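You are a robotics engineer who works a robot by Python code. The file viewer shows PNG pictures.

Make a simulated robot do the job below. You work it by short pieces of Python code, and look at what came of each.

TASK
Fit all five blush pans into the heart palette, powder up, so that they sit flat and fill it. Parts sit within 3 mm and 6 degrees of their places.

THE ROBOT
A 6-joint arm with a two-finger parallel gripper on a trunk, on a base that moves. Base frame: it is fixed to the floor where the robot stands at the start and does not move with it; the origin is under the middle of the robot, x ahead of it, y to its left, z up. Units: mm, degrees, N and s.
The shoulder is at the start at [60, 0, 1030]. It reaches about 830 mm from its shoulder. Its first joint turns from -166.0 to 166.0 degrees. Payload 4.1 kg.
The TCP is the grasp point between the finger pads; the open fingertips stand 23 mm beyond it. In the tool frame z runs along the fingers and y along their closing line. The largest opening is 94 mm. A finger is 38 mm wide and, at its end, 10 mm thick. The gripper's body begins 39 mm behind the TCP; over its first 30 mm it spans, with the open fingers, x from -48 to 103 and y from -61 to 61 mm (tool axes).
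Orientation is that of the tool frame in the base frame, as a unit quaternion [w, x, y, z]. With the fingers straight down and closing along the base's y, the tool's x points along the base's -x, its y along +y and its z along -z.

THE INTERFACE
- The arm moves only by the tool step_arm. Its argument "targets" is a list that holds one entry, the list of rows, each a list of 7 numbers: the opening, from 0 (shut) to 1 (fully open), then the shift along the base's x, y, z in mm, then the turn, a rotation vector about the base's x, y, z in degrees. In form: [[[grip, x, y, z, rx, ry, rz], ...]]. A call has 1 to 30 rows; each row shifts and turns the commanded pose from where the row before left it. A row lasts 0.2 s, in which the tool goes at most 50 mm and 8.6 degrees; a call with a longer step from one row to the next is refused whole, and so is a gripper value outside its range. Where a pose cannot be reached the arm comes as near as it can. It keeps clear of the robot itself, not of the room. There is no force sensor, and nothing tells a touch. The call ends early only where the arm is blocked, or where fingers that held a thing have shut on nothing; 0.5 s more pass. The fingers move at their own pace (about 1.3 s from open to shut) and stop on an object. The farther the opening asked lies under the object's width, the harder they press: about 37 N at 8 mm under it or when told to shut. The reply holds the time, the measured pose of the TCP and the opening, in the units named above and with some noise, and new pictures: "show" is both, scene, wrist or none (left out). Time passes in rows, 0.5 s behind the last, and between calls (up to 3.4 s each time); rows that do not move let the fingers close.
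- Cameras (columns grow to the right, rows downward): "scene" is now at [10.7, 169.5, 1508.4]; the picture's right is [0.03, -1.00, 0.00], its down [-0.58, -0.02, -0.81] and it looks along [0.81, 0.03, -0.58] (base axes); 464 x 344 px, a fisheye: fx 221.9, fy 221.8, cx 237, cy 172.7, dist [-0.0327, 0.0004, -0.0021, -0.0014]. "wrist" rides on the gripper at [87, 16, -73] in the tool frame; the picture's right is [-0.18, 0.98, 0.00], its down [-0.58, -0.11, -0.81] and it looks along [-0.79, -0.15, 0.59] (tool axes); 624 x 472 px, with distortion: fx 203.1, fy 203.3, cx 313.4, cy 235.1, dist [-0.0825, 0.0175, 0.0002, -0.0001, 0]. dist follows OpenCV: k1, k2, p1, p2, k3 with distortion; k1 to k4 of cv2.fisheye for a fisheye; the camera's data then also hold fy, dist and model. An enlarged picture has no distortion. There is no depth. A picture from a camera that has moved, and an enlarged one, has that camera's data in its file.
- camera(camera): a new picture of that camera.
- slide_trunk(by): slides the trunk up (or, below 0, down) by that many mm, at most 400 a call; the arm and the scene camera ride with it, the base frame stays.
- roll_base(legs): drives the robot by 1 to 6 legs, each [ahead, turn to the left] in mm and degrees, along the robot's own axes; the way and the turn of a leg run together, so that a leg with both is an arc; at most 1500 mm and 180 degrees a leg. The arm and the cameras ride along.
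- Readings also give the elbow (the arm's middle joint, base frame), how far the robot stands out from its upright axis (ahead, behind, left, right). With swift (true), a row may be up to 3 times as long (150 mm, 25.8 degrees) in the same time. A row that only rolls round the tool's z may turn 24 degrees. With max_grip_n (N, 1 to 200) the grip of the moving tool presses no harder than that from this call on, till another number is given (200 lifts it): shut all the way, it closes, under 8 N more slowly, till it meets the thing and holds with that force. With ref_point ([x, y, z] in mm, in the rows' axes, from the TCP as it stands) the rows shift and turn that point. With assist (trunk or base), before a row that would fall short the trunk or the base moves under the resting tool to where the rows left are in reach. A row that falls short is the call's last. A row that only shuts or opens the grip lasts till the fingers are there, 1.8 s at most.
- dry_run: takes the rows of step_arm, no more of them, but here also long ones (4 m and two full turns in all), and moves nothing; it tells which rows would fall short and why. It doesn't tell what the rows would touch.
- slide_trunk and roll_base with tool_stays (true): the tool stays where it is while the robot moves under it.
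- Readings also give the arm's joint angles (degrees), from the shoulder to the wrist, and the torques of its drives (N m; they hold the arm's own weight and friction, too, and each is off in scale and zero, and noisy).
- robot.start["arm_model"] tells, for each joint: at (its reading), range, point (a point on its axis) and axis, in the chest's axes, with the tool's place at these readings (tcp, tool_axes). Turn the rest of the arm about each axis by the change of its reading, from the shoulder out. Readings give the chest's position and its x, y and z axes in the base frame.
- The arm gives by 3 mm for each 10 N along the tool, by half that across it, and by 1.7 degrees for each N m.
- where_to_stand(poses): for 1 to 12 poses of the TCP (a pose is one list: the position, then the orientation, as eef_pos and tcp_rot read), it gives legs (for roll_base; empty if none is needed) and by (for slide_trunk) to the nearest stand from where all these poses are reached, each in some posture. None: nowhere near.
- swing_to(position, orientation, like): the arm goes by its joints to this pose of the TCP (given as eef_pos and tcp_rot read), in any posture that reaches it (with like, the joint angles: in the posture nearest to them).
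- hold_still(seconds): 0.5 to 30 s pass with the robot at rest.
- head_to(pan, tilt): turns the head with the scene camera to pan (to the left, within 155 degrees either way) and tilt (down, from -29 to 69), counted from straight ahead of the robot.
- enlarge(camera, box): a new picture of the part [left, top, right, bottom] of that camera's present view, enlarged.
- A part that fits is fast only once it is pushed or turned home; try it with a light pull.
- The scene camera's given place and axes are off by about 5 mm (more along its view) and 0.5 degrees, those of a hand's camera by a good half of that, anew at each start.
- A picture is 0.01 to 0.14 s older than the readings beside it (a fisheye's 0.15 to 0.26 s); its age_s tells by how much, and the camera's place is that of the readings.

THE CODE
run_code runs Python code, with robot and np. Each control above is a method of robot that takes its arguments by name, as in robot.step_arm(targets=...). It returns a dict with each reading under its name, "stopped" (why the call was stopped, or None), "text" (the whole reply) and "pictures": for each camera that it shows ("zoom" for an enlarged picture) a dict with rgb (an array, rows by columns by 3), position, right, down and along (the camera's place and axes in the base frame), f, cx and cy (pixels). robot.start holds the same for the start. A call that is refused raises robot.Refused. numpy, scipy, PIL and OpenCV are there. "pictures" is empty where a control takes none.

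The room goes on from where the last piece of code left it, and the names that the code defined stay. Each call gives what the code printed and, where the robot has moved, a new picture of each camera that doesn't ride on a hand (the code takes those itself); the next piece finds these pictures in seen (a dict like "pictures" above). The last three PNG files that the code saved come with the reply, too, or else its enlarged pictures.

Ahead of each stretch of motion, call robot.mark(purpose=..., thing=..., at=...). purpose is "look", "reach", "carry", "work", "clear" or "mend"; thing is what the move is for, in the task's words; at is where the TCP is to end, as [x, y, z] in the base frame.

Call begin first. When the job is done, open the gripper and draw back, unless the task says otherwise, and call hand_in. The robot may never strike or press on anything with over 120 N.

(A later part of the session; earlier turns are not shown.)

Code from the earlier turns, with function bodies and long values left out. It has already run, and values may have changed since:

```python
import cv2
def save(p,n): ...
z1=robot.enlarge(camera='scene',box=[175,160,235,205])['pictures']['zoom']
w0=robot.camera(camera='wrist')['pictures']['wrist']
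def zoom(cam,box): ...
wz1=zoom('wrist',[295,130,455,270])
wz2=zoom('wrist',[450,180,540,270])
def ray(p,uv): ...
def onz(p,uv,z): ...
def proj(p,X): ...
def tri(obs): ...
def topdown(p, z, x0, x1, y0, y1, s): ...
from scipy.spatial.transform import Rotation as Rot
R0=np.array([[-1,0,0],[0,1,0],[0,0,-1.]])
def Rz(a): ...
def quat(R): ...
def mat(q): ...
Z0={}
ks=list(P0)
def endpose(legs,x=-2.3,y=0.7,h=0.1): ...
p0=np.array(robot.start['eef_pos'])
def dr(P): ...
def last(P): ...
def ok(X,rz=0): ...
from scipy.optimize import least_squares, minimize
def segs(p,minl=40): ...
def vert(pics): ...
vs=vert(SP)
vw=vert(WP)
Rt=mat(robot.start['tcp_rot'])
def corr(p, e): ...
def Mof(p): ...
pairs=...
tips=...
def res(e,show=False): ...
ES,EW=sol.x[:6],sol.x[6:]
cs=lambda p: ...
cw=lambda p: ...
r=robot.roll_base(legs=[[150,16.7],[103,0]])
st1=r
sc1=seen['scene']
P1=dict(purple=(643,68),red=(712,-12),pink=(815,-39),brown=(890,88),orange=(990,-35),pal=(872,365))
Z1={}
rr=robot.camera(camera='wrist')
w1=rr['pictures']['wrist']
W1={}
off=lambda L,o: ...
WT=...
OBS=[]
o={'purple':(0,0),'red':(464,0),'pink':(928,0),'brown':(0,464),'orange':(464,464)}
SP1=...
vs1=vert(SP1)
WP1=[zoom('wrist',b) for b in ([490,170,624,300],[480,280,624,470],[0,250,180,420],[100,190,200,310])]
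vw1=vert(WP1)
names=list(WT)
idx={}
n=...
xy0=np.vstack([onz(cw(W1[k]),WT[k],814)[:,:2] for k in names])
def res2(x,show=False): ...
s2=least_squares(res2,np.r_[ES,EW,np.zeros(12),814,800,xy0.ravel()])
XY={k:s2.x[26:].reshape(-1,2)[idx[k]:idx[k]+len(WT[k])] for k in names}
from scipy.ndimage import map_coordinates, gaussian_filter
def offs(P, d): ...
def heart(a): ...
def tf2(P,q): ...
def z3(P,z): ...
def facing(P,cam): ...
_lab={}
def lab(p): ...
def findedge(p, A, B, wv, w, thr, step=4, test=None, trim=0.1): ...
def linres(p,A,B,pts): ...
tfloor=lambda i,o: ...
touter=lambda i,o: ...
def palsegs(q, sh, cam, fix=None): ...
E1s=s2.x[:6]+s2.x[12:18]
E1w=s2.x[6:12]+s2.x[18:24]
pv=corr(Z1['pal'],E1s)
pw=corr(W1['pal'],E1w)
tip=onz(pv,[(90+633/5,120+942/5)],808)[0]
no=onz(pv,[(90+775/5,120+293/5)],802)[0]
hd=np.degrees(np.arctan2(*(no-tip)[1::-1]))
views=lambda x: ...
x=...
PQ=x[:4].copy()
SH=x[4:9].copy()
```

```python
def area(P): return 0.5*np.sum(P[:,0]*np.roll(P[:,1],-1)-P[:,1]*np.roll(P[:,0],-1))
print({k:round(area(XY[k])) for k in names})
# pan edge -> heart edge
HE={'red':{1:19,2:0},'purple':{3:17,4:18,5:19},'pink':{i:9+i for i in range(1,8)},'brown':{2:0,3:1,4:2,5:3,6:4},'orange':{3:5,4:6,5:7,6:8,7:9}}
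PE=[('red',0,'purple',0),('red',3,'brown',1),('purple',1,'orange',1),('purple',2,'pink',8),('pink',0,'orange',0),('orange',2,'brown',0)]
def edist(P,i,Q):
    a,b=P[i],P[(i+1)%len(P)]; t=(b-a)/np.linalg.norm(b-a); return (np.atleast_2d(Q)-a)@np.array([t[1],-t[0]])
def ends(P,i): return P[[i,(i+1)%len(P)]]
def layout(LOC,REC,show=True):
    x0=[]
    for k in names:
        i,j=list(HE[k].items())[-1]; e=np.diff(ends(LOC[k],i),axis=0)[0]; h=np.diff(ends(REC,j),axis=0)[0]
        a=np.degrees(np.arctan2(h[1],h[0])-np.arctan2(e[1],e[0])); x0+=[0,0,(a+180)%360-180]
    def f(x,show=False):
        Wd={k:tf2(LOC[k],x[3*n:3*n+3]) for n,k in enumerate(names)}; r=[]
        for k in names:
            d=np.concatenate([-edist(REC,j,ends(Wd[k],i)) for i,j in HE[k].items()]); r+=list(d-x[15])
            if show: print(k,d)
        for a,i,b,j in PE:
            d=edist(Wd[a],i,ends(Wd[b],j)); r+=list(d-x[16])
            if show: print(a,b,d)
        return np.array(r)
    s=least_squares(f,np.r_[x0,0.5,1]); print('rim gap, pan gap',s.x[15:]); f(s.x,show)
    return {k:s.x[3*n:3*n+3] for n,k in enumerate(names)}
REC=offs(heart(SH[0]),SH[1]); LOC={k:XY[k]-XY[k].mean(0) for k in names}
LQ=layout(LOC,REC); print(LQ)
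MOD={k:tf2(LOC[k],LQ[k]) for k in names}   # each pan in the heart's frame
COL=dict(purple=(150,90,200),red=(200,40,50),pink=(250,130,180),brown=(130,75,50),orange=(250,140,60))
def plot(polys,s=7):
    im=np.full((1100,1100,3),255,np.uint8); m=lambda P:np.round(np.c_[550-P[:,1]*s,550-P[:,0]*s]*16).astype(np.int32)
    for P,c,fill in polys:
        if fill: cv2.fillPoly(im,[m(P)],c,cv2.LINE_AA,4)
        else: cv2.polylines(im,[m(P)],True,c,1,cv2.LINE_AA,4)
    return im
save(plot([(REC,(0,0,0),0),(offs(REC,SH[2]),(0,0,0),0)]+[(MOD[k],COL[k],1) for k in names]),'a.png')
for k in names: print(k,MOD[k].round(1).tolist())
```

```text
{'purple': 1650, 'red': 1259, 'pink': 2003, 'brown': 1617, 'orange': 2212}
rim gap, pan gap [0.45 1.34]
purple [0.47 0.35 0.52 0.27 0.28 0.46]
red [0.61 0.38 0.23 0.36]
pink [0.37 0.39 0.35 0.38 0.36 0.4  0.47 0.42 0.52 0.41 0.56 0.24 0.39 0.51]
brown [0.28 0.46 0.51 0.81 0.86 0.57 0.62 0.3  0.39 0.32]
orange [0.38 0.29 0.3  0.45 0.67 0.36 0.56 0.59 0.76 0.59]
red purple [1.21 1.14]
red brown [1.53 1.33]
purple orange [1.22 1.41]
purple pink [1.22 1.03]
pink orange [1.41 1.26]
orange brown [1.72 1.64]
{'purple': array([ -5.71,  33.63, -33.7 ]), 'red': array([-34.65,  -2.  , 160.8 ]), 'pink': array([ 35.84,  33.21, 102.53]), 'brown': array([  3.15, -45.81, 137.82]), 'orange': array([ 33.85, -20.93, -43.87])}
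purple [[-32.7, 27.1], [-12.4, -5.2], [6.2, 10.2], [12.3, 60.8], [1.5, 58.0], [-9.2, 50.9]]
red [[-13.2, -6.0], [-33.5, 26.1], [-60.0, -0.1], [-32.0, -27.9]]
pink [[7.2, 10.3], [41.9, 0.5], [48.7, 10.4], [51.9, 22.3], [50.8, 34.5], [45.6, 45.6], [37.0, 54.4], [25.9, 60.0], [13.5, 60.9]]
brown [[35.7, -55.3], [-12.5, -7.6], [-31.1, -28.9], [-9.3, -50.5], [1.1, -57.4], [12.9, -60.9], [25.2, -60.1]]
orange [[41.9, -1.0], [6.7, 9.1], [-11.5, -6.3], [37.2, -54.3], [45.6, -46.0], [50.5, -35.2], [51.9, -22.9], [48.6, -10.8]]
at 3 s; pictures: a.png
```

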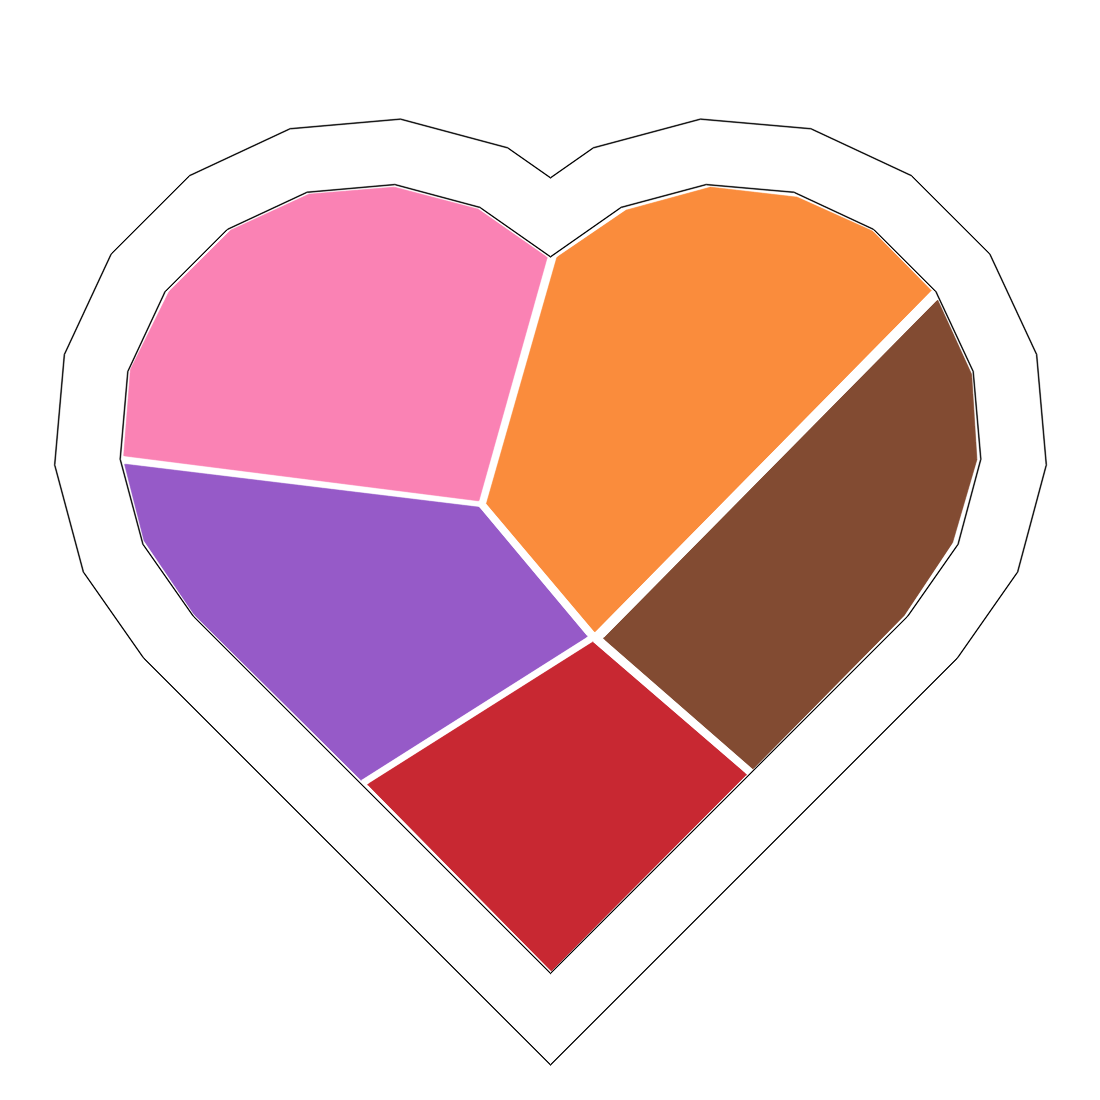

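```python
fa=zoom('wrist',[205,180,265,228]); fb=zoom('wrist',[375,155,435,212]); fc_=zoom('wrist',[160,150,490,330])
print(st1['eef_pos'],st1['tcp_rot']); 
Rt1=mat(st1['tcp_rot']); print(Rt1.T@(fa['position']-st1['eef_pos'])); 
np.set_printoptions(precision=4); print(Rt1.T@Mof(fa)); print(Rt.T@(w0['position']-p0)); print(Rt.T@Mof(w0)); print(fa['position'],fb['position'],w1['position'],fa['along'],w1['along']);np.set_printoptions(precision=2)
def over(p,lines,k=2,c=(255,0,0)):
    im=cv2.resize(p['rgb'],None,fx=k,fy=k,interpolation=cv2.INTER_CUBIC)
    for L in lines:
        uv=(proj(p,np.array(L))+0.5)*k-0.5; cv2.polylines(im,[np.round(np.clip(uv,-1e4,1e4)*16).astype(np.int32)],False,c,1,cv2.LINE_AA,4)
    return im
def fingerlines(o):
    L=[]
    for s in (1,-1):
        y=s*o/2; L+=[[(19,y,-15),(19,y,23),(-19,y,23),(-19,y,-15)],[(19,y,23),(19,y+10*s,23)]]
    return [np.array(l,float) for l in L]
gam=lambda im,g=0.55:(255*(im/255.)**g).astype(np.uint8)
FL=[st1['eef_pos']+l@Rt1.T for l in fingerlines(93.9)]
for p,n in ((fa,'a'),(fb,'b'),(fc_,'c')): save(gam(over(corr(p,s2.x[6:12]),FL)),n+'.png')
```

```text
[675.1, 57.8, 1101.4] [0.0, -0.143, 0.99, 0.0]
[ 87.61  16.15 -72.9 ]
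[[-0.1816 -0.5811 -0.7932]
 [ 0.9834 -0.1071 -0.1466]
 [ 0.0002 -0.8068  0.591 ]]
[ 87.265   17.5291 -72.735 ]
[[-0.1865 -0.5793 -0.7934]
 [ 0.9824 -0.1117 -0.1494]
 [-0.0021 -0.8075  0.59  ]]
[ 586.5   48.5 1174.3] [ 586.5   48.5 1174.3] [ 586.5   48.5 1174.3] [ 0.8023  0.0839 -0.591 ] [ 0.8023  0.0839 -0.591 ]
at 3 s; pictures: a.png, b.png, c.png
```

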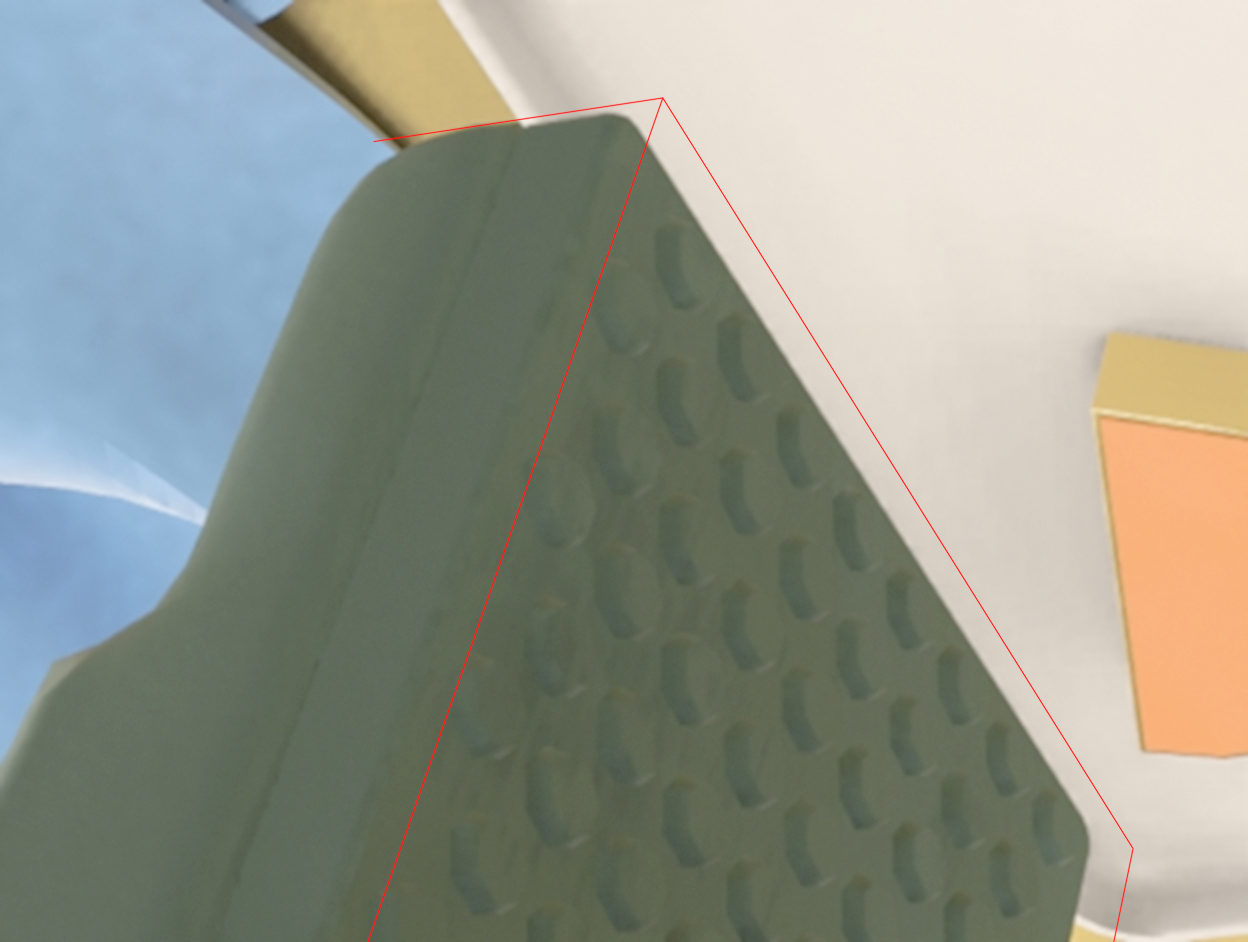

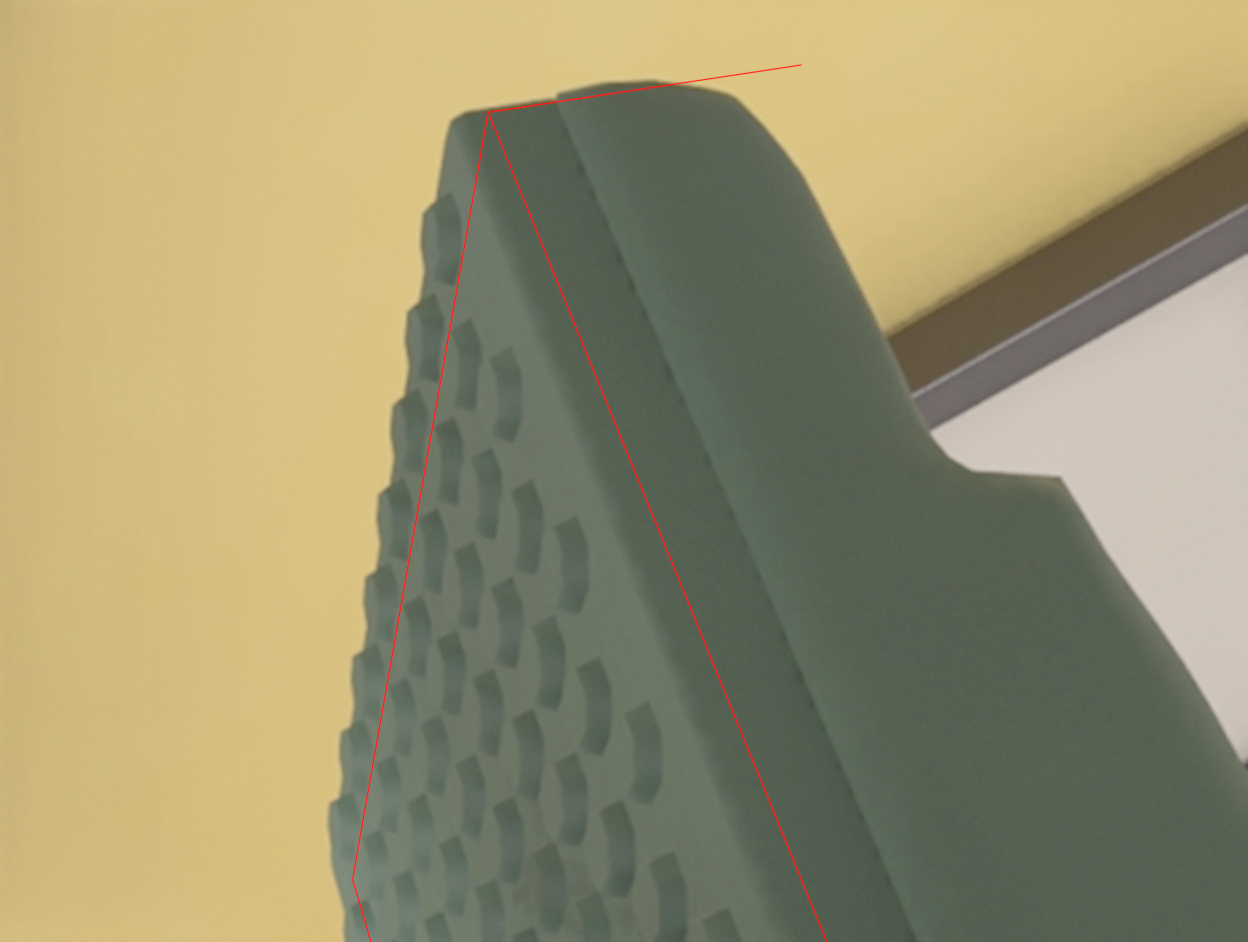

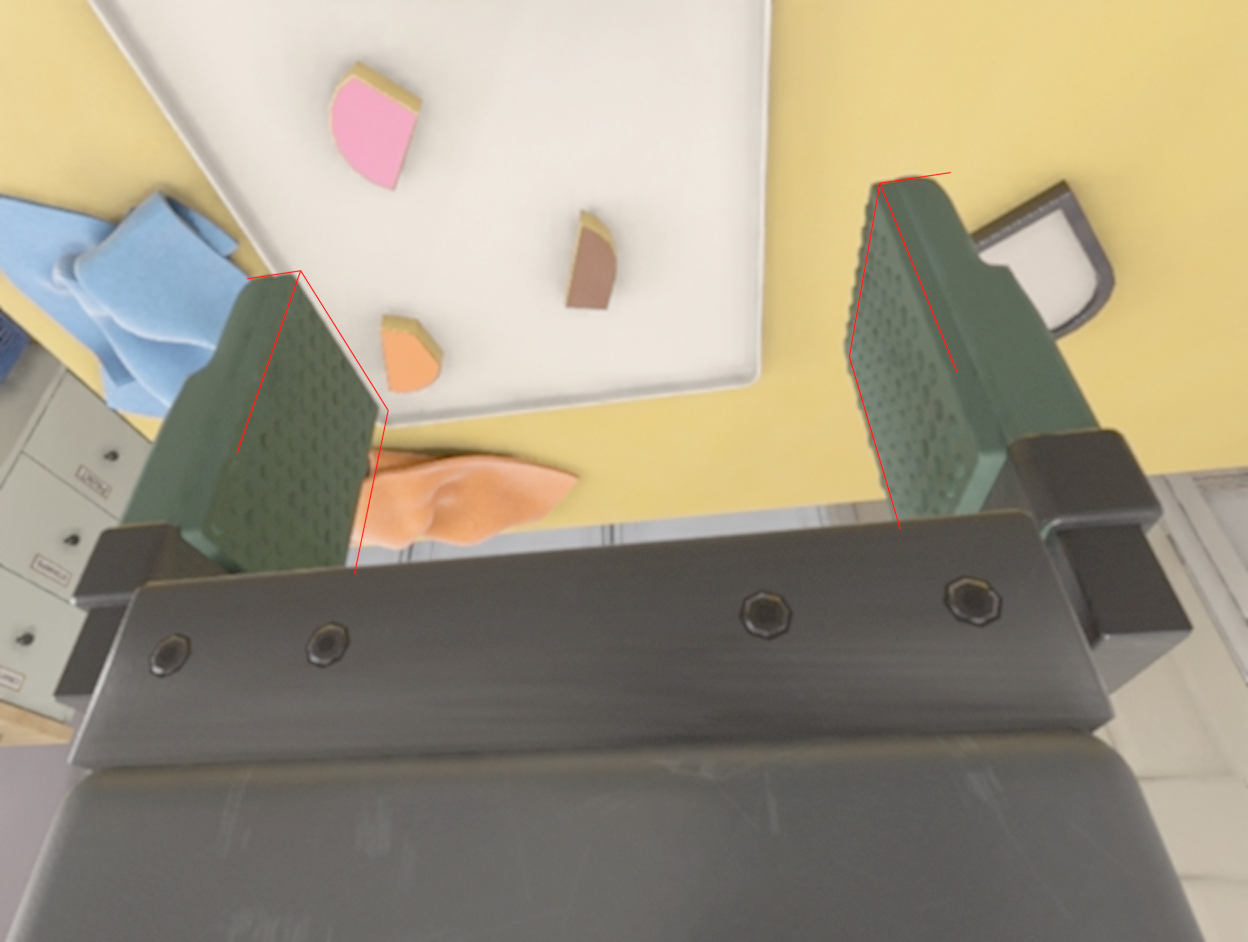

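```python
az=np.radians(10.55); sa=0.5905; ca=np.sqrt(1-sa**2)
MN=np.array([[-np.sin(az),np.cos(az),0],[-sa*np.cos(az),-sa*np.sin(az),-ca],[-ca*np.cos(az),-ca*np.sin(az),sa]]).T; CN=np.array([87.3,16.3,-72.9])
def orth(M): u,_,v=np.linalg.svd(M); return u@v
def toolpose(p):
    R=orth(Mof(p))@MN.T; return p['position']-R@CN,R
def intool(p):
    q=dict(p); q['position']=CN.copy(); q['right'],q['down'],q['along']=MN.T; return q
h2=lambda L:(np.array(L,float)+0.5)/2-0.5
def fingres(ew,g):
    # g: pad half gap, pad half width, pad end z, screws x,z,y1,y2
    A,B,C=[corr(intool(p),ew) for p in (fa,fb,fc_)]; y,w,z=g[:3]
    r=[linres(A,(w,-y,z),(-w,-y,z),h2([(640,135),(1085,822)]))/1.5,linres(A,(w,-y,z),(w,-y-5,z),h2([(565,120)]))/1.0,linres(A,(-w,-y,z),(-w,-y,0),h2([(1080,895)]))/1.5,
       linres(A,(w,-y,z),(w,-y,0),h2([(615,150),(325,940)]))/4,linres(C,(-w,-y,z),(-w,-y,0),h2([(346,563)]))/0.7,
       linres(B,(w,y,z),(w,y+5,z),h2([(515,105)]))/1.0,linres(B,(w,y,z),(-w,y,z),h2([(449,130),(437,200),(341,795)]))/2,linres(B,(w,y,z),(w,y,0),h2([(470,185),(775,940)]))/4]
    r.append(((proj(C,[(g[3],s,g[4]) for s in (-g[6],-g[5],g[5],g[6])])-h2([(170,653),(327,643),(765,613),(973,600)]))/0.5).ravel())
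    r.append((g[:4]-[47.2,18.7,22.7,21])/[0.25,0.4,0.4,5])
    return np.concatenate(r)
def res3(x):
    es,ew=x[:6],x[6:12]; g=x[12:19]; zt,zb=x[19:21]; xy=x[21:].reshape(-1,2); r=list(fingres(ew,g))
    for i,((a,ua),(b,ub)) in enumerate(pairs):
        A,B=corr(a,es),corr(b,ew); X,d=tri([(A,ua),(B,ub)]); r+=list(proj(A,X)[0]-ua)+list(proj(B,X)[0]-ub)
        if i==10: r.append((X[2]-2)/5)
    tp,tR=toolpose(w0)
    for p,t,uv in tips[:3]: r+=list((proj(corr(p,es),tp+tR@np.array(t))[0]-uv)/3)
    for v,p,k,i,t,uv in OBS: r+=list((proj(corr(p,es if v=='s1' else ew),[*xy[idx[k]+i],zt if t else zb])[0]-uv)/0.9)
    for p,e_,v,s in ((z1,es,vs,0.05),(wz1,ew,vw,0.1),(Z1['red'],es,vs1,0.05),(W1['red'],ew,vw1,0.1)):
        w=Mof(corr(p,e_))@Mof(p).T@np.array([v[0],v[1],1]); r+=list(np.degrees(w[:2])/s)
    return np.array(r+list(es/[.5,.5,.5,5,5,8])+list(ew/[.3,.3,.3,3,3,4]))
s3=least_squares(res3,np.r_[s2.x[:12],47.2,18.7,22.7,21,-45,25,45,s2.x[24:]]); print(s3.x[:21],s3.cost); print(np.sqrt(np.diag(np.linalg.inv(s3.jac.T@s3.jac)))[:21]); print(fingres(s3.x[6:12],s3.x[12:19]))
ES,EW=s3.x[:6],s3.x[6:12]; FG=s3.x[12:19]
XYw={k:s3.x[21:].reshape(-1,2)[idx[k]:idx[k]+len(WT[k])] for k in names}
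for k in names: print(k,XYw[k].mean(0))
print(st1['chest position']+np.array(st1['chest axes']).T@[73.2,0,-3.3])
```

```text
[ -0.42   0.26   0.33   0.66   5.18   0.28  -0.4   -0.4   -0.22  -0.45  -0.53  -2.08  47.17  18.41  22.62  25.69 -47.24  21.47  39.14 816.97 802.66] 61.403685347290754
[0.03 0.06 0.04 1.43 0.69 2.29 0.05 0.07 0.04 0.17 0.36 0.69 0.24 0.14 0.38 0.41 0.55 0.18 0.3  1.78 1.85]
[ 0.13 -0.32 -0.07 -0.19 -0.51  0.34  0.48 -0.07 -0.34 -0.15 -0.05  0.87 -0.07 -0.3   0.28  0.32 -0.26  0.3   0.44 -0.25 -0.43 -0.1  -0.73 -0.2
  0.94]
purple [634.93  67.57]
red [703.   -12.75]
pink [806.16 -48.05]
brown [878.47  89.37]
orange [990.26 -33.35]
[ 315.39   71.09 1031.81]
at 3 s; pictures: none, as the robot has not moved
```

```python
from scipy.spatial.transform import Slerp
def Ry(a): return Rot.from_euler('y',a,degrees=True).as_matrix()
def RV(v): return Rot.from_rotvec(np.radians(v)).as_matrix()
def rv(R): return np.degrees(Rot.from_matrix(R).as_rotvec())
def T(p,R): M=np.eye(4); M[:3,:3]=R; M[:3,3]=p; return M
def Tq(q): return T([q[0],q[1],q[3]],Rz(q[2]))
def ap(M,P): return np.atleast_2d(P)@M[:3,:3].T+M[:3,3]
inv=np.linalg.inv
def fit2(A,B):
    a,b=A-A.mean(0),B-B.mean(0); t=np.degrees(np.arctan2((a[:,0]*b[:,1]-a[:,1]*b[:,0]).sum(),(a*b).sum()))
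    return np.r_[B.mean(0)-tf2(A,[0,0,t]).mean(0),t]
HP=14.2
# grasp: flat edge from vertex a towards b (the camera looks that way), distance along it, fingertip height over the pan's bottom, tilt
GR=dict(orange=(2,3,32.5,7.4,15),pink=(0,8,22,6.5,0),purple=(0,5,15.5,9.7,0),red=(2,1,12,6.7,0),brown=(1,0,27,9.7,0))
def grasp(k):
    a,b,s,h,al=GR[k]; P=MOD[k]; t=(P[b]-P[a])/np.linalg.norm(P[b]-P[a]); n=np.array([-t[1],t[0]]); d=(P-P[a])@n; w=d[np.argmax(abs(d))]
    c=P[a]+s*t+n*w/2; R=Rz(np.degrees(np.arctan2(t[1],t[0])))@Ry(-al)@R0
    return T(np.r_[c,h]-23*R[:,2],R),abs(w)
TP={k:Tq(np.r_[fit2(MOD[k],XYw[k]),s3.x[20]]) for k in names}; TH=Tq(PQ)
SHO=np.array([315.4,71.1,1031.8])
def wd(M): return np.linalg.norm(M[:3,3]-177*M[:3,2]-SHO)
def now():
    p=robot.camera(camera='wrist')['pictures']['wrist']; return T(*toolpose(p)),p
def up(M,z): M=M.copy(); M[2,3]+=z; return M
cur,_=now()
def dry(Ms,c=None):
    c=cur if c is None else c; rows=[]
    for M in Ms: rows.append([1.]+list(map(float,np.r_[M[:3,3]-c[:3,3],rv(M[:3,:3]@c[:3,:3].T)]))); c=M
    return robot.dry_run(targets=[rows])['text'][:200]
yaw=lambda M:np.degrees(np.arctan2(-M[1,0],-M[0,0]))
for k in GR:
    G,w=grasp(k); A,B=TP[k]@G,TH@G
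    print(k,round(w,1),A[:3,3],round(yaw(A)),round(wd(A)),B[:3,3],round(yaw(B)),round(wd(B)),dry([up(A,40),A,up(A,50),up(B,40),B]))
```

```text
orange 41.3 [974.23 -33.92 832.27] -1 623 [895.15 355.85 834.72] -38 628 every row is in reach
pink 42.9 [803.5  -42.68 832.16] -20 502 [899.65 396.36 834.61] 90 669 would fall short: row 4, 5 (row 4: the arm is stretched; short by 44.0 mm and 10.0 degrees; no clear posture reaches the last pose from here; it does with the base 100.0 mm ahead and 0.0 to the left; 
purple 39.4 [638.42  58.59 835.36] 79 324 [861.6  386.54 837.81] 52 631 every row is in reach
red 39.5 [704.54  -8.29 832.36] -116 398 [835.57 353.27 834.81] 51 592 every row is in reach
brown 28.2 [889.36  86.83 835.36] 177 575 [873.35 326.65 837.81] -38 614 would fall short: row 1, 2, 3, 4, 5 (row 1: joint 6 at its end (1 is at the shoulder); short by 4.0 mm and 3.0 degrees; another posture of the arm reaches the last pose; with assist the robot looks fo
at 3 s; pictures: scene
```

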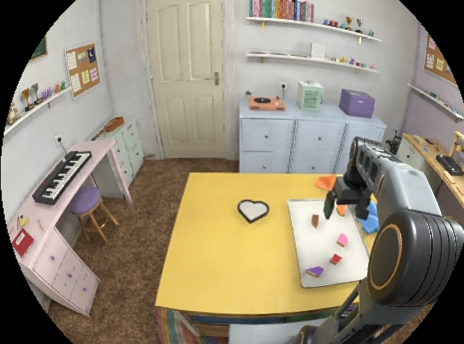

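```python
GR['brown']=(0,1,46,9.7,0)
def path(c,M,via=None,g0=None,g1=None,vmax=40,wmax=7.5,nmin=2,gstart=0.0):
    # one smooth Bezier move from pose c to pose M
    C=[c[:3,3]]+[np.array(v,float) for v in (via or [])]+[M[:3,3]]
    from math import comb
    t=np.linspace(0,1,400); m=len(C)-1; B=sum(comb(m,i)*((1-t)**(m-i)*t**i)[:,None]*C[i] for i in range(m+1))
    dR=rv(M[:3,:3]@c[:3,:3].T)
    if via:
        hz=np.r_[0,np.cumsum(np.linalg.norm(np.diff(B[:,:2],axis=0),axis=1))]; a=hz/hz[-1]
    else: a=t
    cost=np.r_[0,np.cumsum(np.maximum(np.linalg.norm(np.diff(B,axis=0),axis=1)/vmax,np.diff(a)*np.linalg.norm(dR)/wmax))]+1e-9*t
    n=nmin
    while True:
        wgt=np.minimum(1,np.minimum(np.arange(n)+0.8,n-np.arange(n)-0.4)/2.5)
        if cost[-1]*wgt.max()/wgt.sum()<=1: break
        n+=1
    s=np.r_[0,np.cumsum(wgt)]/wgt.sum()*cost[-1]
    Pp=np.stack([np.interp(s,cost,B[:,i]) for i in range(3)],1); A=np.interp(s,cost,a)
    g1=g0 if g1 is None else g1
    return [[float(g1 if A[i+1]>gstart else g0)]+list(map(float,np.r_[Pp[i+1]-Pp[i],dR*(A[i+1]-A[i])])) for i in range(n)]
LOG=[]
def run(rows,**kw):
    global cur,cmd,wp,last_r
    r=robot.step_arm(targets=[rows],show='wrist',**kw); last_r=r; wp=r['pictures']['wrist']; cur=T(*toolpose(wp))
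    for w in rows: cmd=T(cmd[:3,3]+w[1:4],RV(w[4:])@cmd[:3,:3])
    LOG.append((r,cmd.copy(),cur.copy()))
    print('rows',len(rows),'stopped',r['stopped'],'t',r['clock'],'open',r['opening'],'tcp',cur[:3,3],'read',r['eef_pos'],'err',cur[:3,3]-cmd[:3,3],rv(cur[:3,:3]@cmd[:3,:3].T),'\n joints',r['joint angles'],'torq',r['joint torques'],'chest',r['chest position'],r['chest axes'][2],r['robot x, y, heading'])
    return r
op=lambda mm:mm/94.
cmd=cur.copy()
G,w=grasp('orange'); A=TP['orange']@G
robot.mark(purpose='reach',thing='orange blush pan',at=[float(v) for v in A[:3,3]])
r=run(path(cmd,up(A,32),via=[A[:3,3]+[-40,0,130]],g0=op(58)))
def wz(X,h=40,p=None):
    u,v=proj(cw(wp),X)[0]; return zoom('wrist',[max(0,u-h*1.32),max(0,v-h),min(624,u+h*1.32),min(472,v+h)])
cen=lambda k,M:ap(M,np.r_[MOD[k].mean(0),8])[0]
o1=wz(cen('orange',TP['orange']),48); save(wp,'a.png'); save(o1,'b.png')
```

```text
rows 13 stopped None t 6.1 open 57.7 tcp [973.46 -35.36 862.98] read [974.9, -34.8, 864.2] err [-0.77 -1.44 -1.29] [-0.13 -0.09  0.09] 
 joints [25.8, 68.9, 0.0, 40.6, 2.6, 55.6, -9.9] torq [-0.44, -28.17, -0.24, -9.5, -0.02, -0.39, 0.03] chest [245.4, 50.0, 1035.1] [0.0001, 0.0, 1.0] [246.8, 50.6, 16.4]
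at 6 s; pictures: scene, a.png, b.png
```

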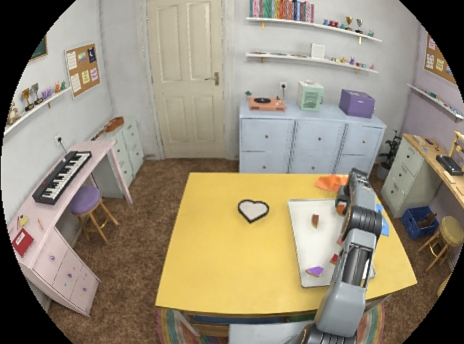

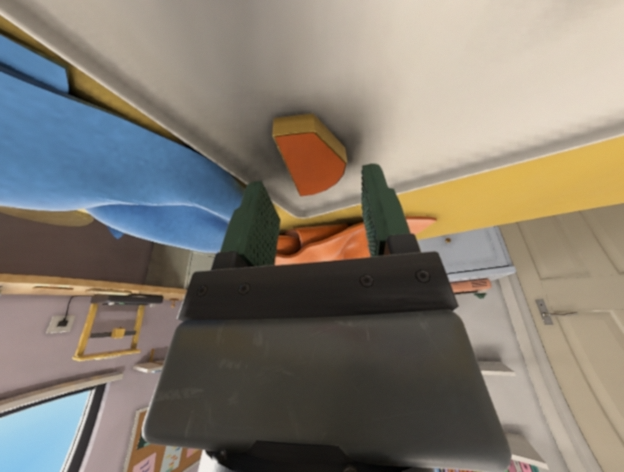

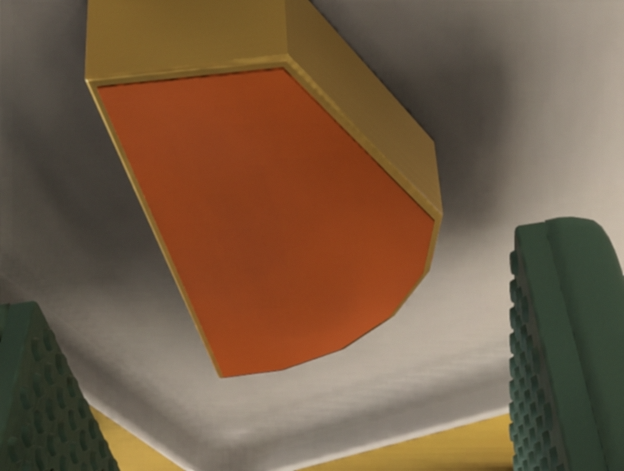

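```python
def wzP(P,m=5):
    uv=proj(cw(wp),P); lo,hi=uv.min(0)-m,uv.max(0)+m
    return zoom('wrist',[max(0,lo[0]),max(0,lo[1]),min(624,hi[0]),min(472,hi[1])])
def prism(P,h=14.3): return np.vstack([z3(P,0),z3(P,h)])
o1=wzP(ap(TP['orange'],prism(MOD['orange'])),8)
tpow=lambda i,o: i[1]>9 and o[1]>-4 and o[1]<0.62*i[1] and o[0]>18
tsil=lambda i,o: o[2]<20 and o[1]>-3 and o[1]<8 and i[1]>-4
tbot=lambda i,o: tsil(i,o) and i[2]>14 and i[1]<14
def pansegs(P,M,ps,cam,fix=None):
    # ps: height, powder inset, powder rise, bevel
    fc=facing(P,ap(inv(M),cam)[0]) if fix is None else fix; n=len(P); I=offs(P,-ps[1]); O=offs(P,-ps[3]); out=[]
    In,If,Ob,Ot=ap(M,z3(I,ps[0])),ap(M,z3(I,ps[0]+ps[2])),ap(M,z3(O,ps[3])),ap(M,z3(O,ps[0]-ps[3]))
    for i in range(n):
        j=(i+1)%n
        if fc[i]>0: out+=[(In[i],In[j],(0,1,0),tpow),(Ob[i],Ob[j],(0,0,1),tbot)]
        else: out+=[(If[i],If[j],(0,1,0),tpow),(Ot[i],Ot[j],(0,0,1),tsil)]
    return out,fc
def measure(p,sg,w,thr=1.2): return [findedge(p,A,B,wv,w,thr,test=t) for A,B,wv,t in sg]
def segres(p,sg,m):
    uv=proj(p,np.array([s[0] for s in sg]+[s[1] for s in sg])); a,b=uv[:len(sg)],uv[len(sg):]; t=b-a; t/=np.linalg.norm(t,axis=1,keepdims=True)
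    i=np.repeat(np.arange(len(sg)),[len(x) for x in m]); d=np.vstack(m)-a[i]
    return -d[:,0]*t[i,1]+d[:,1]*t[i,0]
def dT(M,x,c):
    # move pose M by x (mm, deg) about the world point c
    R=RV(x[3:]); return T(c+x[:3]+R@(M[:3,3]-c),R@M[:3,:3])
PS=np.array([14.0,0.8,0.3,0.1])
def fitobj(segf,M,c,pics,ws=(14,8,4,3),tilt=0.05,zs=50,thr=1.2):
    x=np.zeros(6)
    for w in ws:
        Ms=[]
        for p in pics: sg,fc=segf(dT(M,x,c),p['position'],None); Ms.append((fc,measure(p,sg,w,thr)))
        f=lambda x:np.concatenate([segres(p,segf(dT(M,x,c),p['position'],fc)[0],m) for p,(fc,m) in zip(pics,Ms)]+[np.tile(np.r_[x[3:5]/tilt,x[2]/zs]*0.1,100)])
        s=least_squares(f,x,loss='soft_l1' if w>5 else 'cauchy',f_scale=max(0.6,w/5)); x=s.x
    return dT(M,x,c),x,len(s.fun)-300,float(np.median(abs(s.fun[:-300]))),Ms
def fitpan(k,M,pics,**kw): return fitobj(lambda M,cam,fc:pansegs(MOD[k],M,PS,cam,fc),M,cen(k,M),pics,**kw)
def show(p,sg,m=None,k=2):
    im=over(p,[[s[0],s[1]] for s in sg],k,(0,255,255))
    if m is not None:
        for q in np.vstack(m): cv2.circle(im,tuple(np.round(((q+0.5)*k-0.5)*16).astype(int)),24,(0,0,255),-1,cv2.LINE_AA,4)
    return im
Mo,x,n,e,Ms=fitpan('orange',TP['orange'],[cw(o1)],ws=(20,12,6,3)); print(x,n,e)
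save(show(cw(o1),pansegs(MOD['orange'],Mo,PS,o1['position'])[0],Ms[0][1]),'a.png')
WP2=[zoom('wrist',b) for b in ([490,170,624,320],[500,300,624,470],[0,260,180,400],[410,210,540,330])]; vw2=vert(WP2); w2=wp
for p,v in ((wz1,vw),(w1,vw1),(w2,vw2)): print(np.degrees(Mof(cw(p))@Mof(p).T@np.array([v[0],v[1],1]))[:2])
```

```text
[ 0.37  0.06 -0.26  0.06  0.02 -0.31] 322 0.4650860559926546
61 vertical in nominal frame (deg) [ 0.34 -0.32] sd [0.03 0.02]
[0.02 0.15]
[0.09 0.13]
[0.03 0.1 ]
at 6 s; pictures: a.png
```

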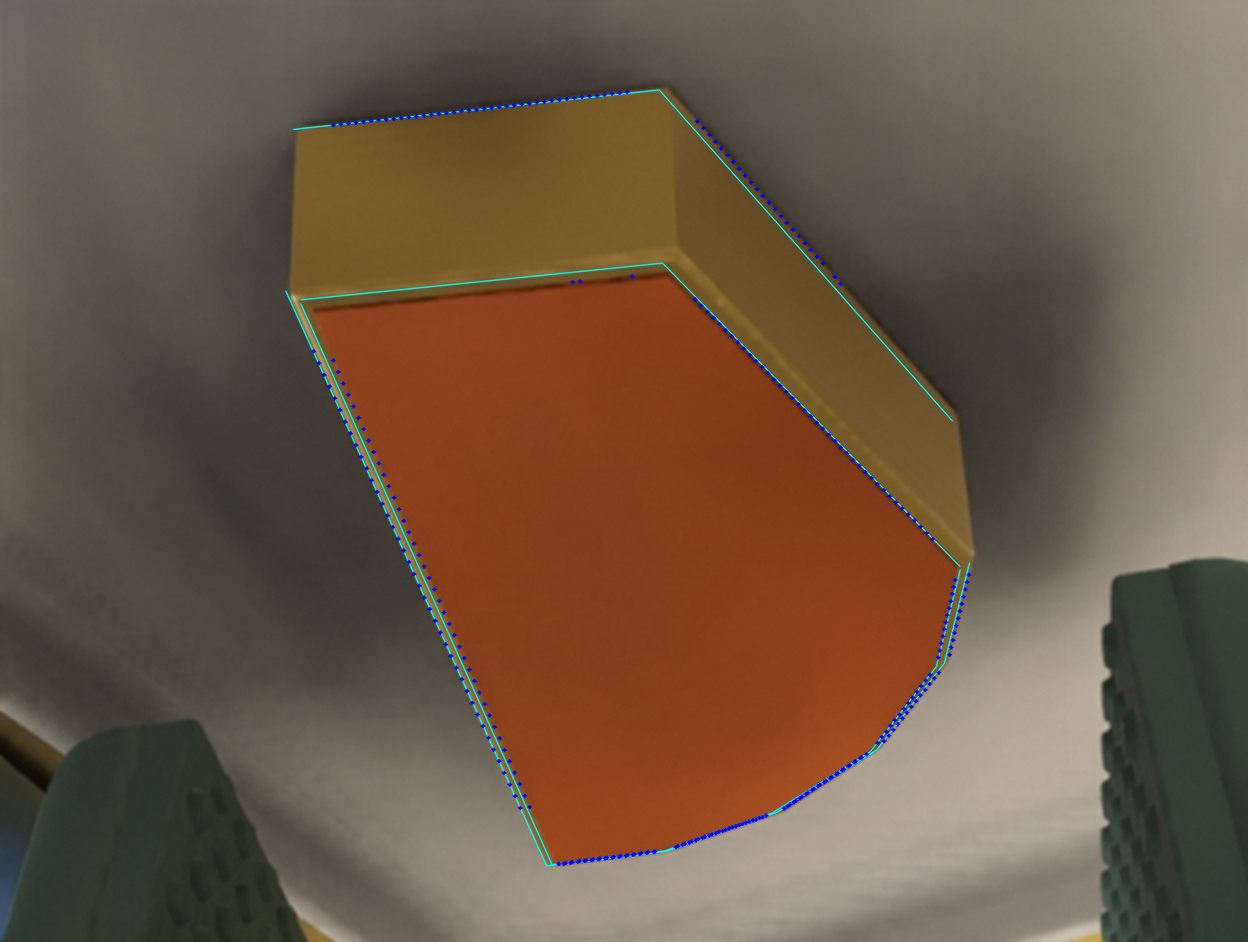

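```python
tpow=lambda i,o: i[1]>9 and o[1]>-4 and o[1]<0.7*i[1] and o[0]>14
def shapes(c):
    # c: a, J1(2), J2(2), left cut, right cut, inset
    Hh=heart(c[0]); J1,J2=c[1:3],c[3:5]; L=Hh[0]+c[5]*np.array([1,1])/np.sqrt(2); Rr=Hh[0]+c[6]*np.array([1,-1])/np.sqrt(2)
    C=dict(purple=[L,J1,J2,Hh[17],Hh[18],Hh[19]],red=[J1,L,Hh[0],Rr],pink=[J2]+list(Hh[10:18]),brown=[Hh[5],J1,Rr]+list(Hh[1:5]),orange=[Hh[10],J2,J1]+list(Hh[5:10]))
    return {k:offs(np.array(v),-c[7]) for k,v in C.items()}
def palsegM(M,sh,cam,fix=None):
    sg,fc=palsegs(np.zeros(4),sh,ap(inv(M),cam)[0],fix); A=ap(M,[s[0] for s in sg]); B=ap(M,[s[1] for s in sg])
    return [(a,b,s[2],s[3]) for a,b,s in zip(A,B,sg)],fc
q3=lambda M:np.r_[M[:2,3],np.degrees(np.arctan2(M[1,0],M[0,0]))]
PAR=dict(ES=ES.copy(),EW=EW.copy(),FG=FG.copy(),C=np.array([72,-12.4,-6.3,6.7,9.9,38.3,40.5,0.5]),PS=PS.copy(),SH=SH[1:].copy(),ztray=np.array([802.5]),zpal=np.array([806.]),pal=q3(TH))
for k in names: PAR[k]=q3(TP[k])
DATA=[]
for k in names+['pal']:
    DATA+=[('s0',Z0[k],k,k),('s1',Z1[k],k,k),('w1',W1[k],k,k)]
DATA+=[('w0',wz1,'red','red'),('w0',wz1,'pink','pink'),('w0',wz2,'pal','pal'),('w2',o1,'orange','orange')]
VERT=[('s0',z1,vs,0.04),('w0',wz1,vw,0.06),('s1',Z1['red'],vs1,0.04),('w1',w1,vw1,0.06),('w2',w2,vw2,0.06)]
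NZ=np.array([.03,.03,.03,.3,.3,.3])
def camP(P,v,p): return corr(p,P['ES' if v[0]=='s' else 'EW']+P['v'+v])
def objM(P,k,o): return Tq(np.r_[P[o],P['ztray' if o in names else 'zpal']])
def objsegs(P,Sx,k,o,cam,fc=None):
    M=objM(P,k,o)
    return palsegM(M,np.r_[P['C'][0],P['SH']],cam,fc) if k=='pal' else pansegs(Sx[k],M,P['PS'],cam,fc)
def BA(ws=(4,2.5),verbose=True,nfev=6):
    global ES,EW,MOD,PS,SH,REC
    for v,*_ in DATA: PAR.setdefault('v'+v,np.zeros(6))
    keys=list(PAR); sz_=np.cumsum([0]+[len(PAR[k]) for k in keys]); unp=lambda x:{k:x[a:b] for k,a,b in zip(keys,sz_,sz_[1:])}
    rng={k:range(a,b) for k,a,b in zip(keys,sz_,sz_[1:])}
    x=np.concatenate([PAR[k] for k in keys]); N=len(x)
    for w in ws:
        P=unp(x); Sx=shapes(P['C']); blocks=[]
        for v,p,k,o in DATA:
            c=camP(P,v,p); sg,fc=objsegs(P,Sx,k,o,c['position']); m=measure(c,sg,w,3 if k=='pal' else 1.2)
            if sum(map(len,m))<5: continue
            wt=np.concatenate([np.full(len(a),1/np.sqrt(max(len(a),4)/2)) for a in m])/0.3
            def f(P,v=v,p=p,k=k,o=o,fc=fc,m=m):
                c=camP(P,v,p); return segres(c,objsegs(P,shapes(P['C']) if k!='pal' else None,k,o,c['position'],fc)[0],m)
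            blocks.append((f,wt,['ES' if v[0]=='s' else 'EW','v'+v,'C','SH' if k=='pal' else 'PS',o,'ztray' if o in names else 'zpal'],(v,o)))
        blocks.append((lambda P:fingres(P['EW'],P['FG']),None,['EW','FG'],0))
        for v,p,vv,s in VERT: blocks.append((lambda P,v=v,p=p,vv=vv,s=s:np.degrees((Mof(camP(P,v,p))@Mof(p).T@np.r_[vv,1])[:2])/s,None,['ES','EW','v'+v],0))
        blocks.append((lambda P:np.r_[P['ES']/[.5,.5,.5,5,5,8],P['EW']/[.3,.3,.3,3,3,4],(P['PS'][3]-0.08)/0.01],None,['ES','EW','PS'],0))
        for k in keys:
            if k[0]=='v': blocks.append((lambda P,k=k:P[k]/NZ,None,[k],0))
        for it in range(nfev):
            Hs=np.eye(N)*1e-4; g=np.zeros(N); info=[]
            for f,wt,ks_,nm in blocks:
                r=f(unp(x)); ii=[i for k in ks_ for i in rng[k]]; J=np.zeros((len(r),len(ii)))
                for c_,i in enumerate(ii): y=x.copy(); y[i]+=1e-4; J[:,c_]=(f(unp(y))-r)/1e-4
                W=np.ones(len(r)) if wt is None else wt**2/(1+(r/max(0.6,w/4))**2)
                Hs[np.ix_(ii,ii)]+=J.T@(J*W[:,None]); g[ii]+=J.T@(W*r)
                if nm: info.append((*nm,len(r),round(float(np.median(abs(r))),2)))
            x=x-np.linalg.solve(Hs,g)
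    PAR.update(unp(x)); sd=unp(np.sqrt(np.diag(inv(Hs))))
    if verbose:
        for k in keys: print(k,PAR[k],'+-',sd[k])
        print(info)
    ES,EW,PS=PAR['ES'],PAR['EW'],PAR['PS']; MOD=shapes(PAR['C']); SH=np.r_[PAR['C'][0],PAR['SH']]; REC=offs(heart(SH[0]),SH[1])
def fitpal(M,pics,**kw): return fitobj(lambda M,cam,fc:palsegM(M,SH,cam,fc),M,M[:3,3].copy(),pics,thr=3,**kw)
TH,x,n,e,_=fitpal(TH,[cs(Z1['pal']),cw(W1['pal'])]); print(x,n,e); PAR['pal']=q3(TH); PAR['zpal']=TH[2:3,3].copy()
import time; t0=time.time(); BA(ws=(6,4,2.5),nfev=3); print(time.time()-t0)
```

```text
[ 1.46 -2.01 -0.61 -0.02  0.04 -0.41] 514 0.21268479869255538
ES [-0.4   0.2   0.25  0.8   5.35 -0.78] +- [0.03 0.04 0.03 0.53 0.53 0.76]
EW [-0.44 -0.32 -0.26 -0.62 -0.71 -2.01] +- [0.03 0.03 0.03 0.09 0.35 0.61]
FG [ 47.15  18.45  22.71  25.92 -47.16  21.39  39.02] +- [0.21 0.13 0.39 0.33 0.51 0.15 0.26]
C [ 70.97 -12.84  -5.97   5.7    9.76  37.6   39.62   0.05] +- [0.11 0.1  0.04 0.12 0.05 0.09 0.1  0.03]
PS [14.25  1.27  0.7   0.09] +- [0.05 0.02 0.04 0.01]
SH [0.66 9.17 5.13 6.56] +- [0.08 0.05 0.06 0.08]
ztray [802.25] +- [0.63]
zpal [805.39] +- [0.65]
pal [873.64 361.29   6.54] +- [0.58 0.35 0.05]
purple [658.78  43.47  33.68] +- [0.48 0.22 0.07]
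red [ 671.43  -25.86 -161.02] +- [0.49 0.21 0.11]
pink [ 782.53   -7.2  -102.82] +- [0.51 0.26 0.11]
brown [ 910.87   58.01 -138.02] +- [0.58 0.25 0.1 ]
orange [953.33 -40.75  43.65] +- [0.56 0.27 0.09]
vs0 [ 0.01 -0.   -0.03 -0.38  0.08 -0.33] +- [0.02 0.02 0.02 0.26 0.26 0.25]
vs1 [-0.01  0.    0.03  0.38 -0.06  0.33] +- [0.02 0.02 0.02 0.26 0.26 0.25]
vw1 [-0.02 -0.    0.   -0.02 -0.14  0.19] +- [0.02 0.02 0.02 0.22 0.22 0.21]
vw0 [ 0.04 -0.01 -0.05 -0.16 -0.24 -0.03] +- [0.02 0.02 0.02 0.25 0.23 0.27]
vw2 [-0.02  0.01  0.03  0.06  0.4  -0.12] +- [0.03 0.03 0.03 0.25 0.23 0.27]
[('s0', 'purple', 106, 0.23), ('s1', 'purple', 190, 0.3), ('w1', 'purple', 331, 0.28), ('s0', 'red', 103, 0.13), ('s1', 'red', 150, 0.18), ('w1', 'red', 314, 0.21), ('s0', 'pink', 90, 0.17), ('s1', 'pink', 130, 0.24), ('w1', 'pink', 308, 0.21), ('s0', 'brown', 91, 0.22), ('s1', 'brown', 134, 0.15), ('w1', 'brown', 229, 0.18), ('s0', 'orange', 93, 0.27), ('s1', 'orange', 116, 0.4), ('w1', 'orange', 217, 0.41), ('s0', 'pal', 205, 0.15), ('s1', 'pal', 262, 0.23), ('w1', 'pal', 215, 0.25), ('w0', 'red', 77, 0.34), ('w0', 'pink', 47, 0.26), ('w0', 'pal', 263, 0.23), ('w2', 'orange', 376, 0.24)]
4.713238477706909
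at 6 s; pictures: none, as the robot has not moved
```

```python
def showrec(i,k=2):
    v,p,kk,o=DATA[i]; c=camP(PAR,v,p); sg,fc=objsegs(PAR,MOD,kk,o,c['position']); m=measure(c,sg,3,3 if kk=='pal' else 1.2)
    d=np.linalg.norm(c['position']-objM(PAR,kk,o)[:3,3])
    print(v,o,[(round(float(np.median(linres(c,s[0],s[1],a))),1) if len(a) else None) for s,a in zip(sg,m)])
    return show(c,sg,None,k)
for i,d in enumerate(DATA):
    if d[0] in('w1','w2','s1'):
        im=showrec(i)
        if d[0]=='w1' and d[2]=='purple': save(im,'a.png')
        if d[0]=='w2': save(im,'b.png')
LQ=layout(MOD,REC); print(LQ)
```

```text
s1 purple [-0.0, -0.0, -0.5, 1.7, -0.2, 1.3, -0.2, 0.3, -0.4, 0.1, -0.3, 0.2]
w1 purple [0.2, -1.8, -0.2, 0.2, -0.2, 0.1, 0.1, 0.0, None, 0.4, -0.6, 0.6]
s1 red [0.2, 0.3, -0.3, -0.1, 0.2, 0.4, -0.0, 0.1]
w1 red [0.0, -1.8, -0.1, 0.2, -0.3, 0.0, -0.7, 0.2]
s1 pink [0.2, 0.1, 0.2, 0.0, 0.2, -0.3, -0.2, 0.5, -0.2, 0.9, -0.2, 1.4, -0.1, None, 0.1, 1.0, 0.5, -0.6]
w1 pink [0.1, 0.1, 0.2, 0.2, 0.3, 0.1, -0.0, -0.6, -0.2, 0.1, -0.2, 0.4, -0.0, 0.7, 0.1, 1.0, 0.4, 0.1]
s1 brown [-0.1, 0.0, 0.2, 0.3, 0.3, -0.9, 0.1, 0.1, -0.1, -0.1, -0.1, -0.1, -0.1, -0.1]
w1 brown [0.1, -0.2, -0.2, -0.3, 0.2, -0.3, 0.2, 0.1, -0.1, 0.0, -0.2, 0.0, -0.0, 0.1]
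s1 orange [0.2, -0.4, -0.0, -0.3, 0.5, -0.4, -2.0, -2.4, None, None, -1.0, -1.4, 0.7, -0.3, 0.7, -0.8]
w1 orange [0.3, -0.1, -0.0, -0.1, 0.6, -0.8, 0.2, -0.2, 0.2, -0.4, 0.5, -0.7, 0.8, -1.2, 1.2, -0.9]
s1 pal [0.2, -0.0, 0.4, -0.1, 0.9, -0.2, -0.4, -0.1, -0.2, -0.0, -0.0, 0.2, 0.0, 0.2, -0.1, 0.2, 0.3, -0.0, -0.3, -0.1, -0.5, -0.2, -0.3, -0.1, 0.0, 0.2, 0.5, 0.3, 0.1, 0.2, -0.2, 0.0, -0.8, -0.2, 0.1, None, 0.3, 2.7, 0.2, 2.5]
w1 pal [0.4, 0.4, None, None, None, None, None, None, None, None, None, None, None, None, None, None, None, None, None, None, None, None, None, None, None, None, None, None, 0.5, -0.0, -0.2, 0.3, -0.2, 0.4, -0.0, 0.4, -0.1, -0.0, -0.3, 0.1]
w2 orange [-0.2, 0.4, -0.8, 0.1, -0.2, 0.2, 0.1, 0.0, 0.1, -0.3, 0.3, -0.8, 0.1, -0.4, 0.1, -0.1]
rim gap, pan gap [0.71 0.1 ]
purple [0.71 0.71 0.71 0.71 0.71 0.71]
red [0.71 0.71 0.71 0.71]
pink [0.71 0.71 0.71 0.71 0.71 0.71 0.71 0.71 0.71 0.71 0.71 0.71 0.71 0.71]
brown [0.71 0.71 0.71 0.71 0.71 0.71 0.71 0.71 0.71 0.71]
orange [0.71 0.71 0.71 0.71 0.71 0.71 0.71 0.71 0.71 0.71]
red purple [0.1 0.1]
red brown [0.1 0.1]
purple orange [0.1 0.1]
purple pink [0.1 0.1]
pink orange [0.1 0.1]
orange brown [0.1 0.1]
{'purple': array([ 0.,  0., -0.]), 'red': array([-0., -0., -0.]), 'pink': array([ 0.,  0., -0.]), 'brown': array([ 0., -0.,  0.]), 'orange': array([ 0.,  0., -0.])}
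at 6 s; pictures: a.png, b.png
```

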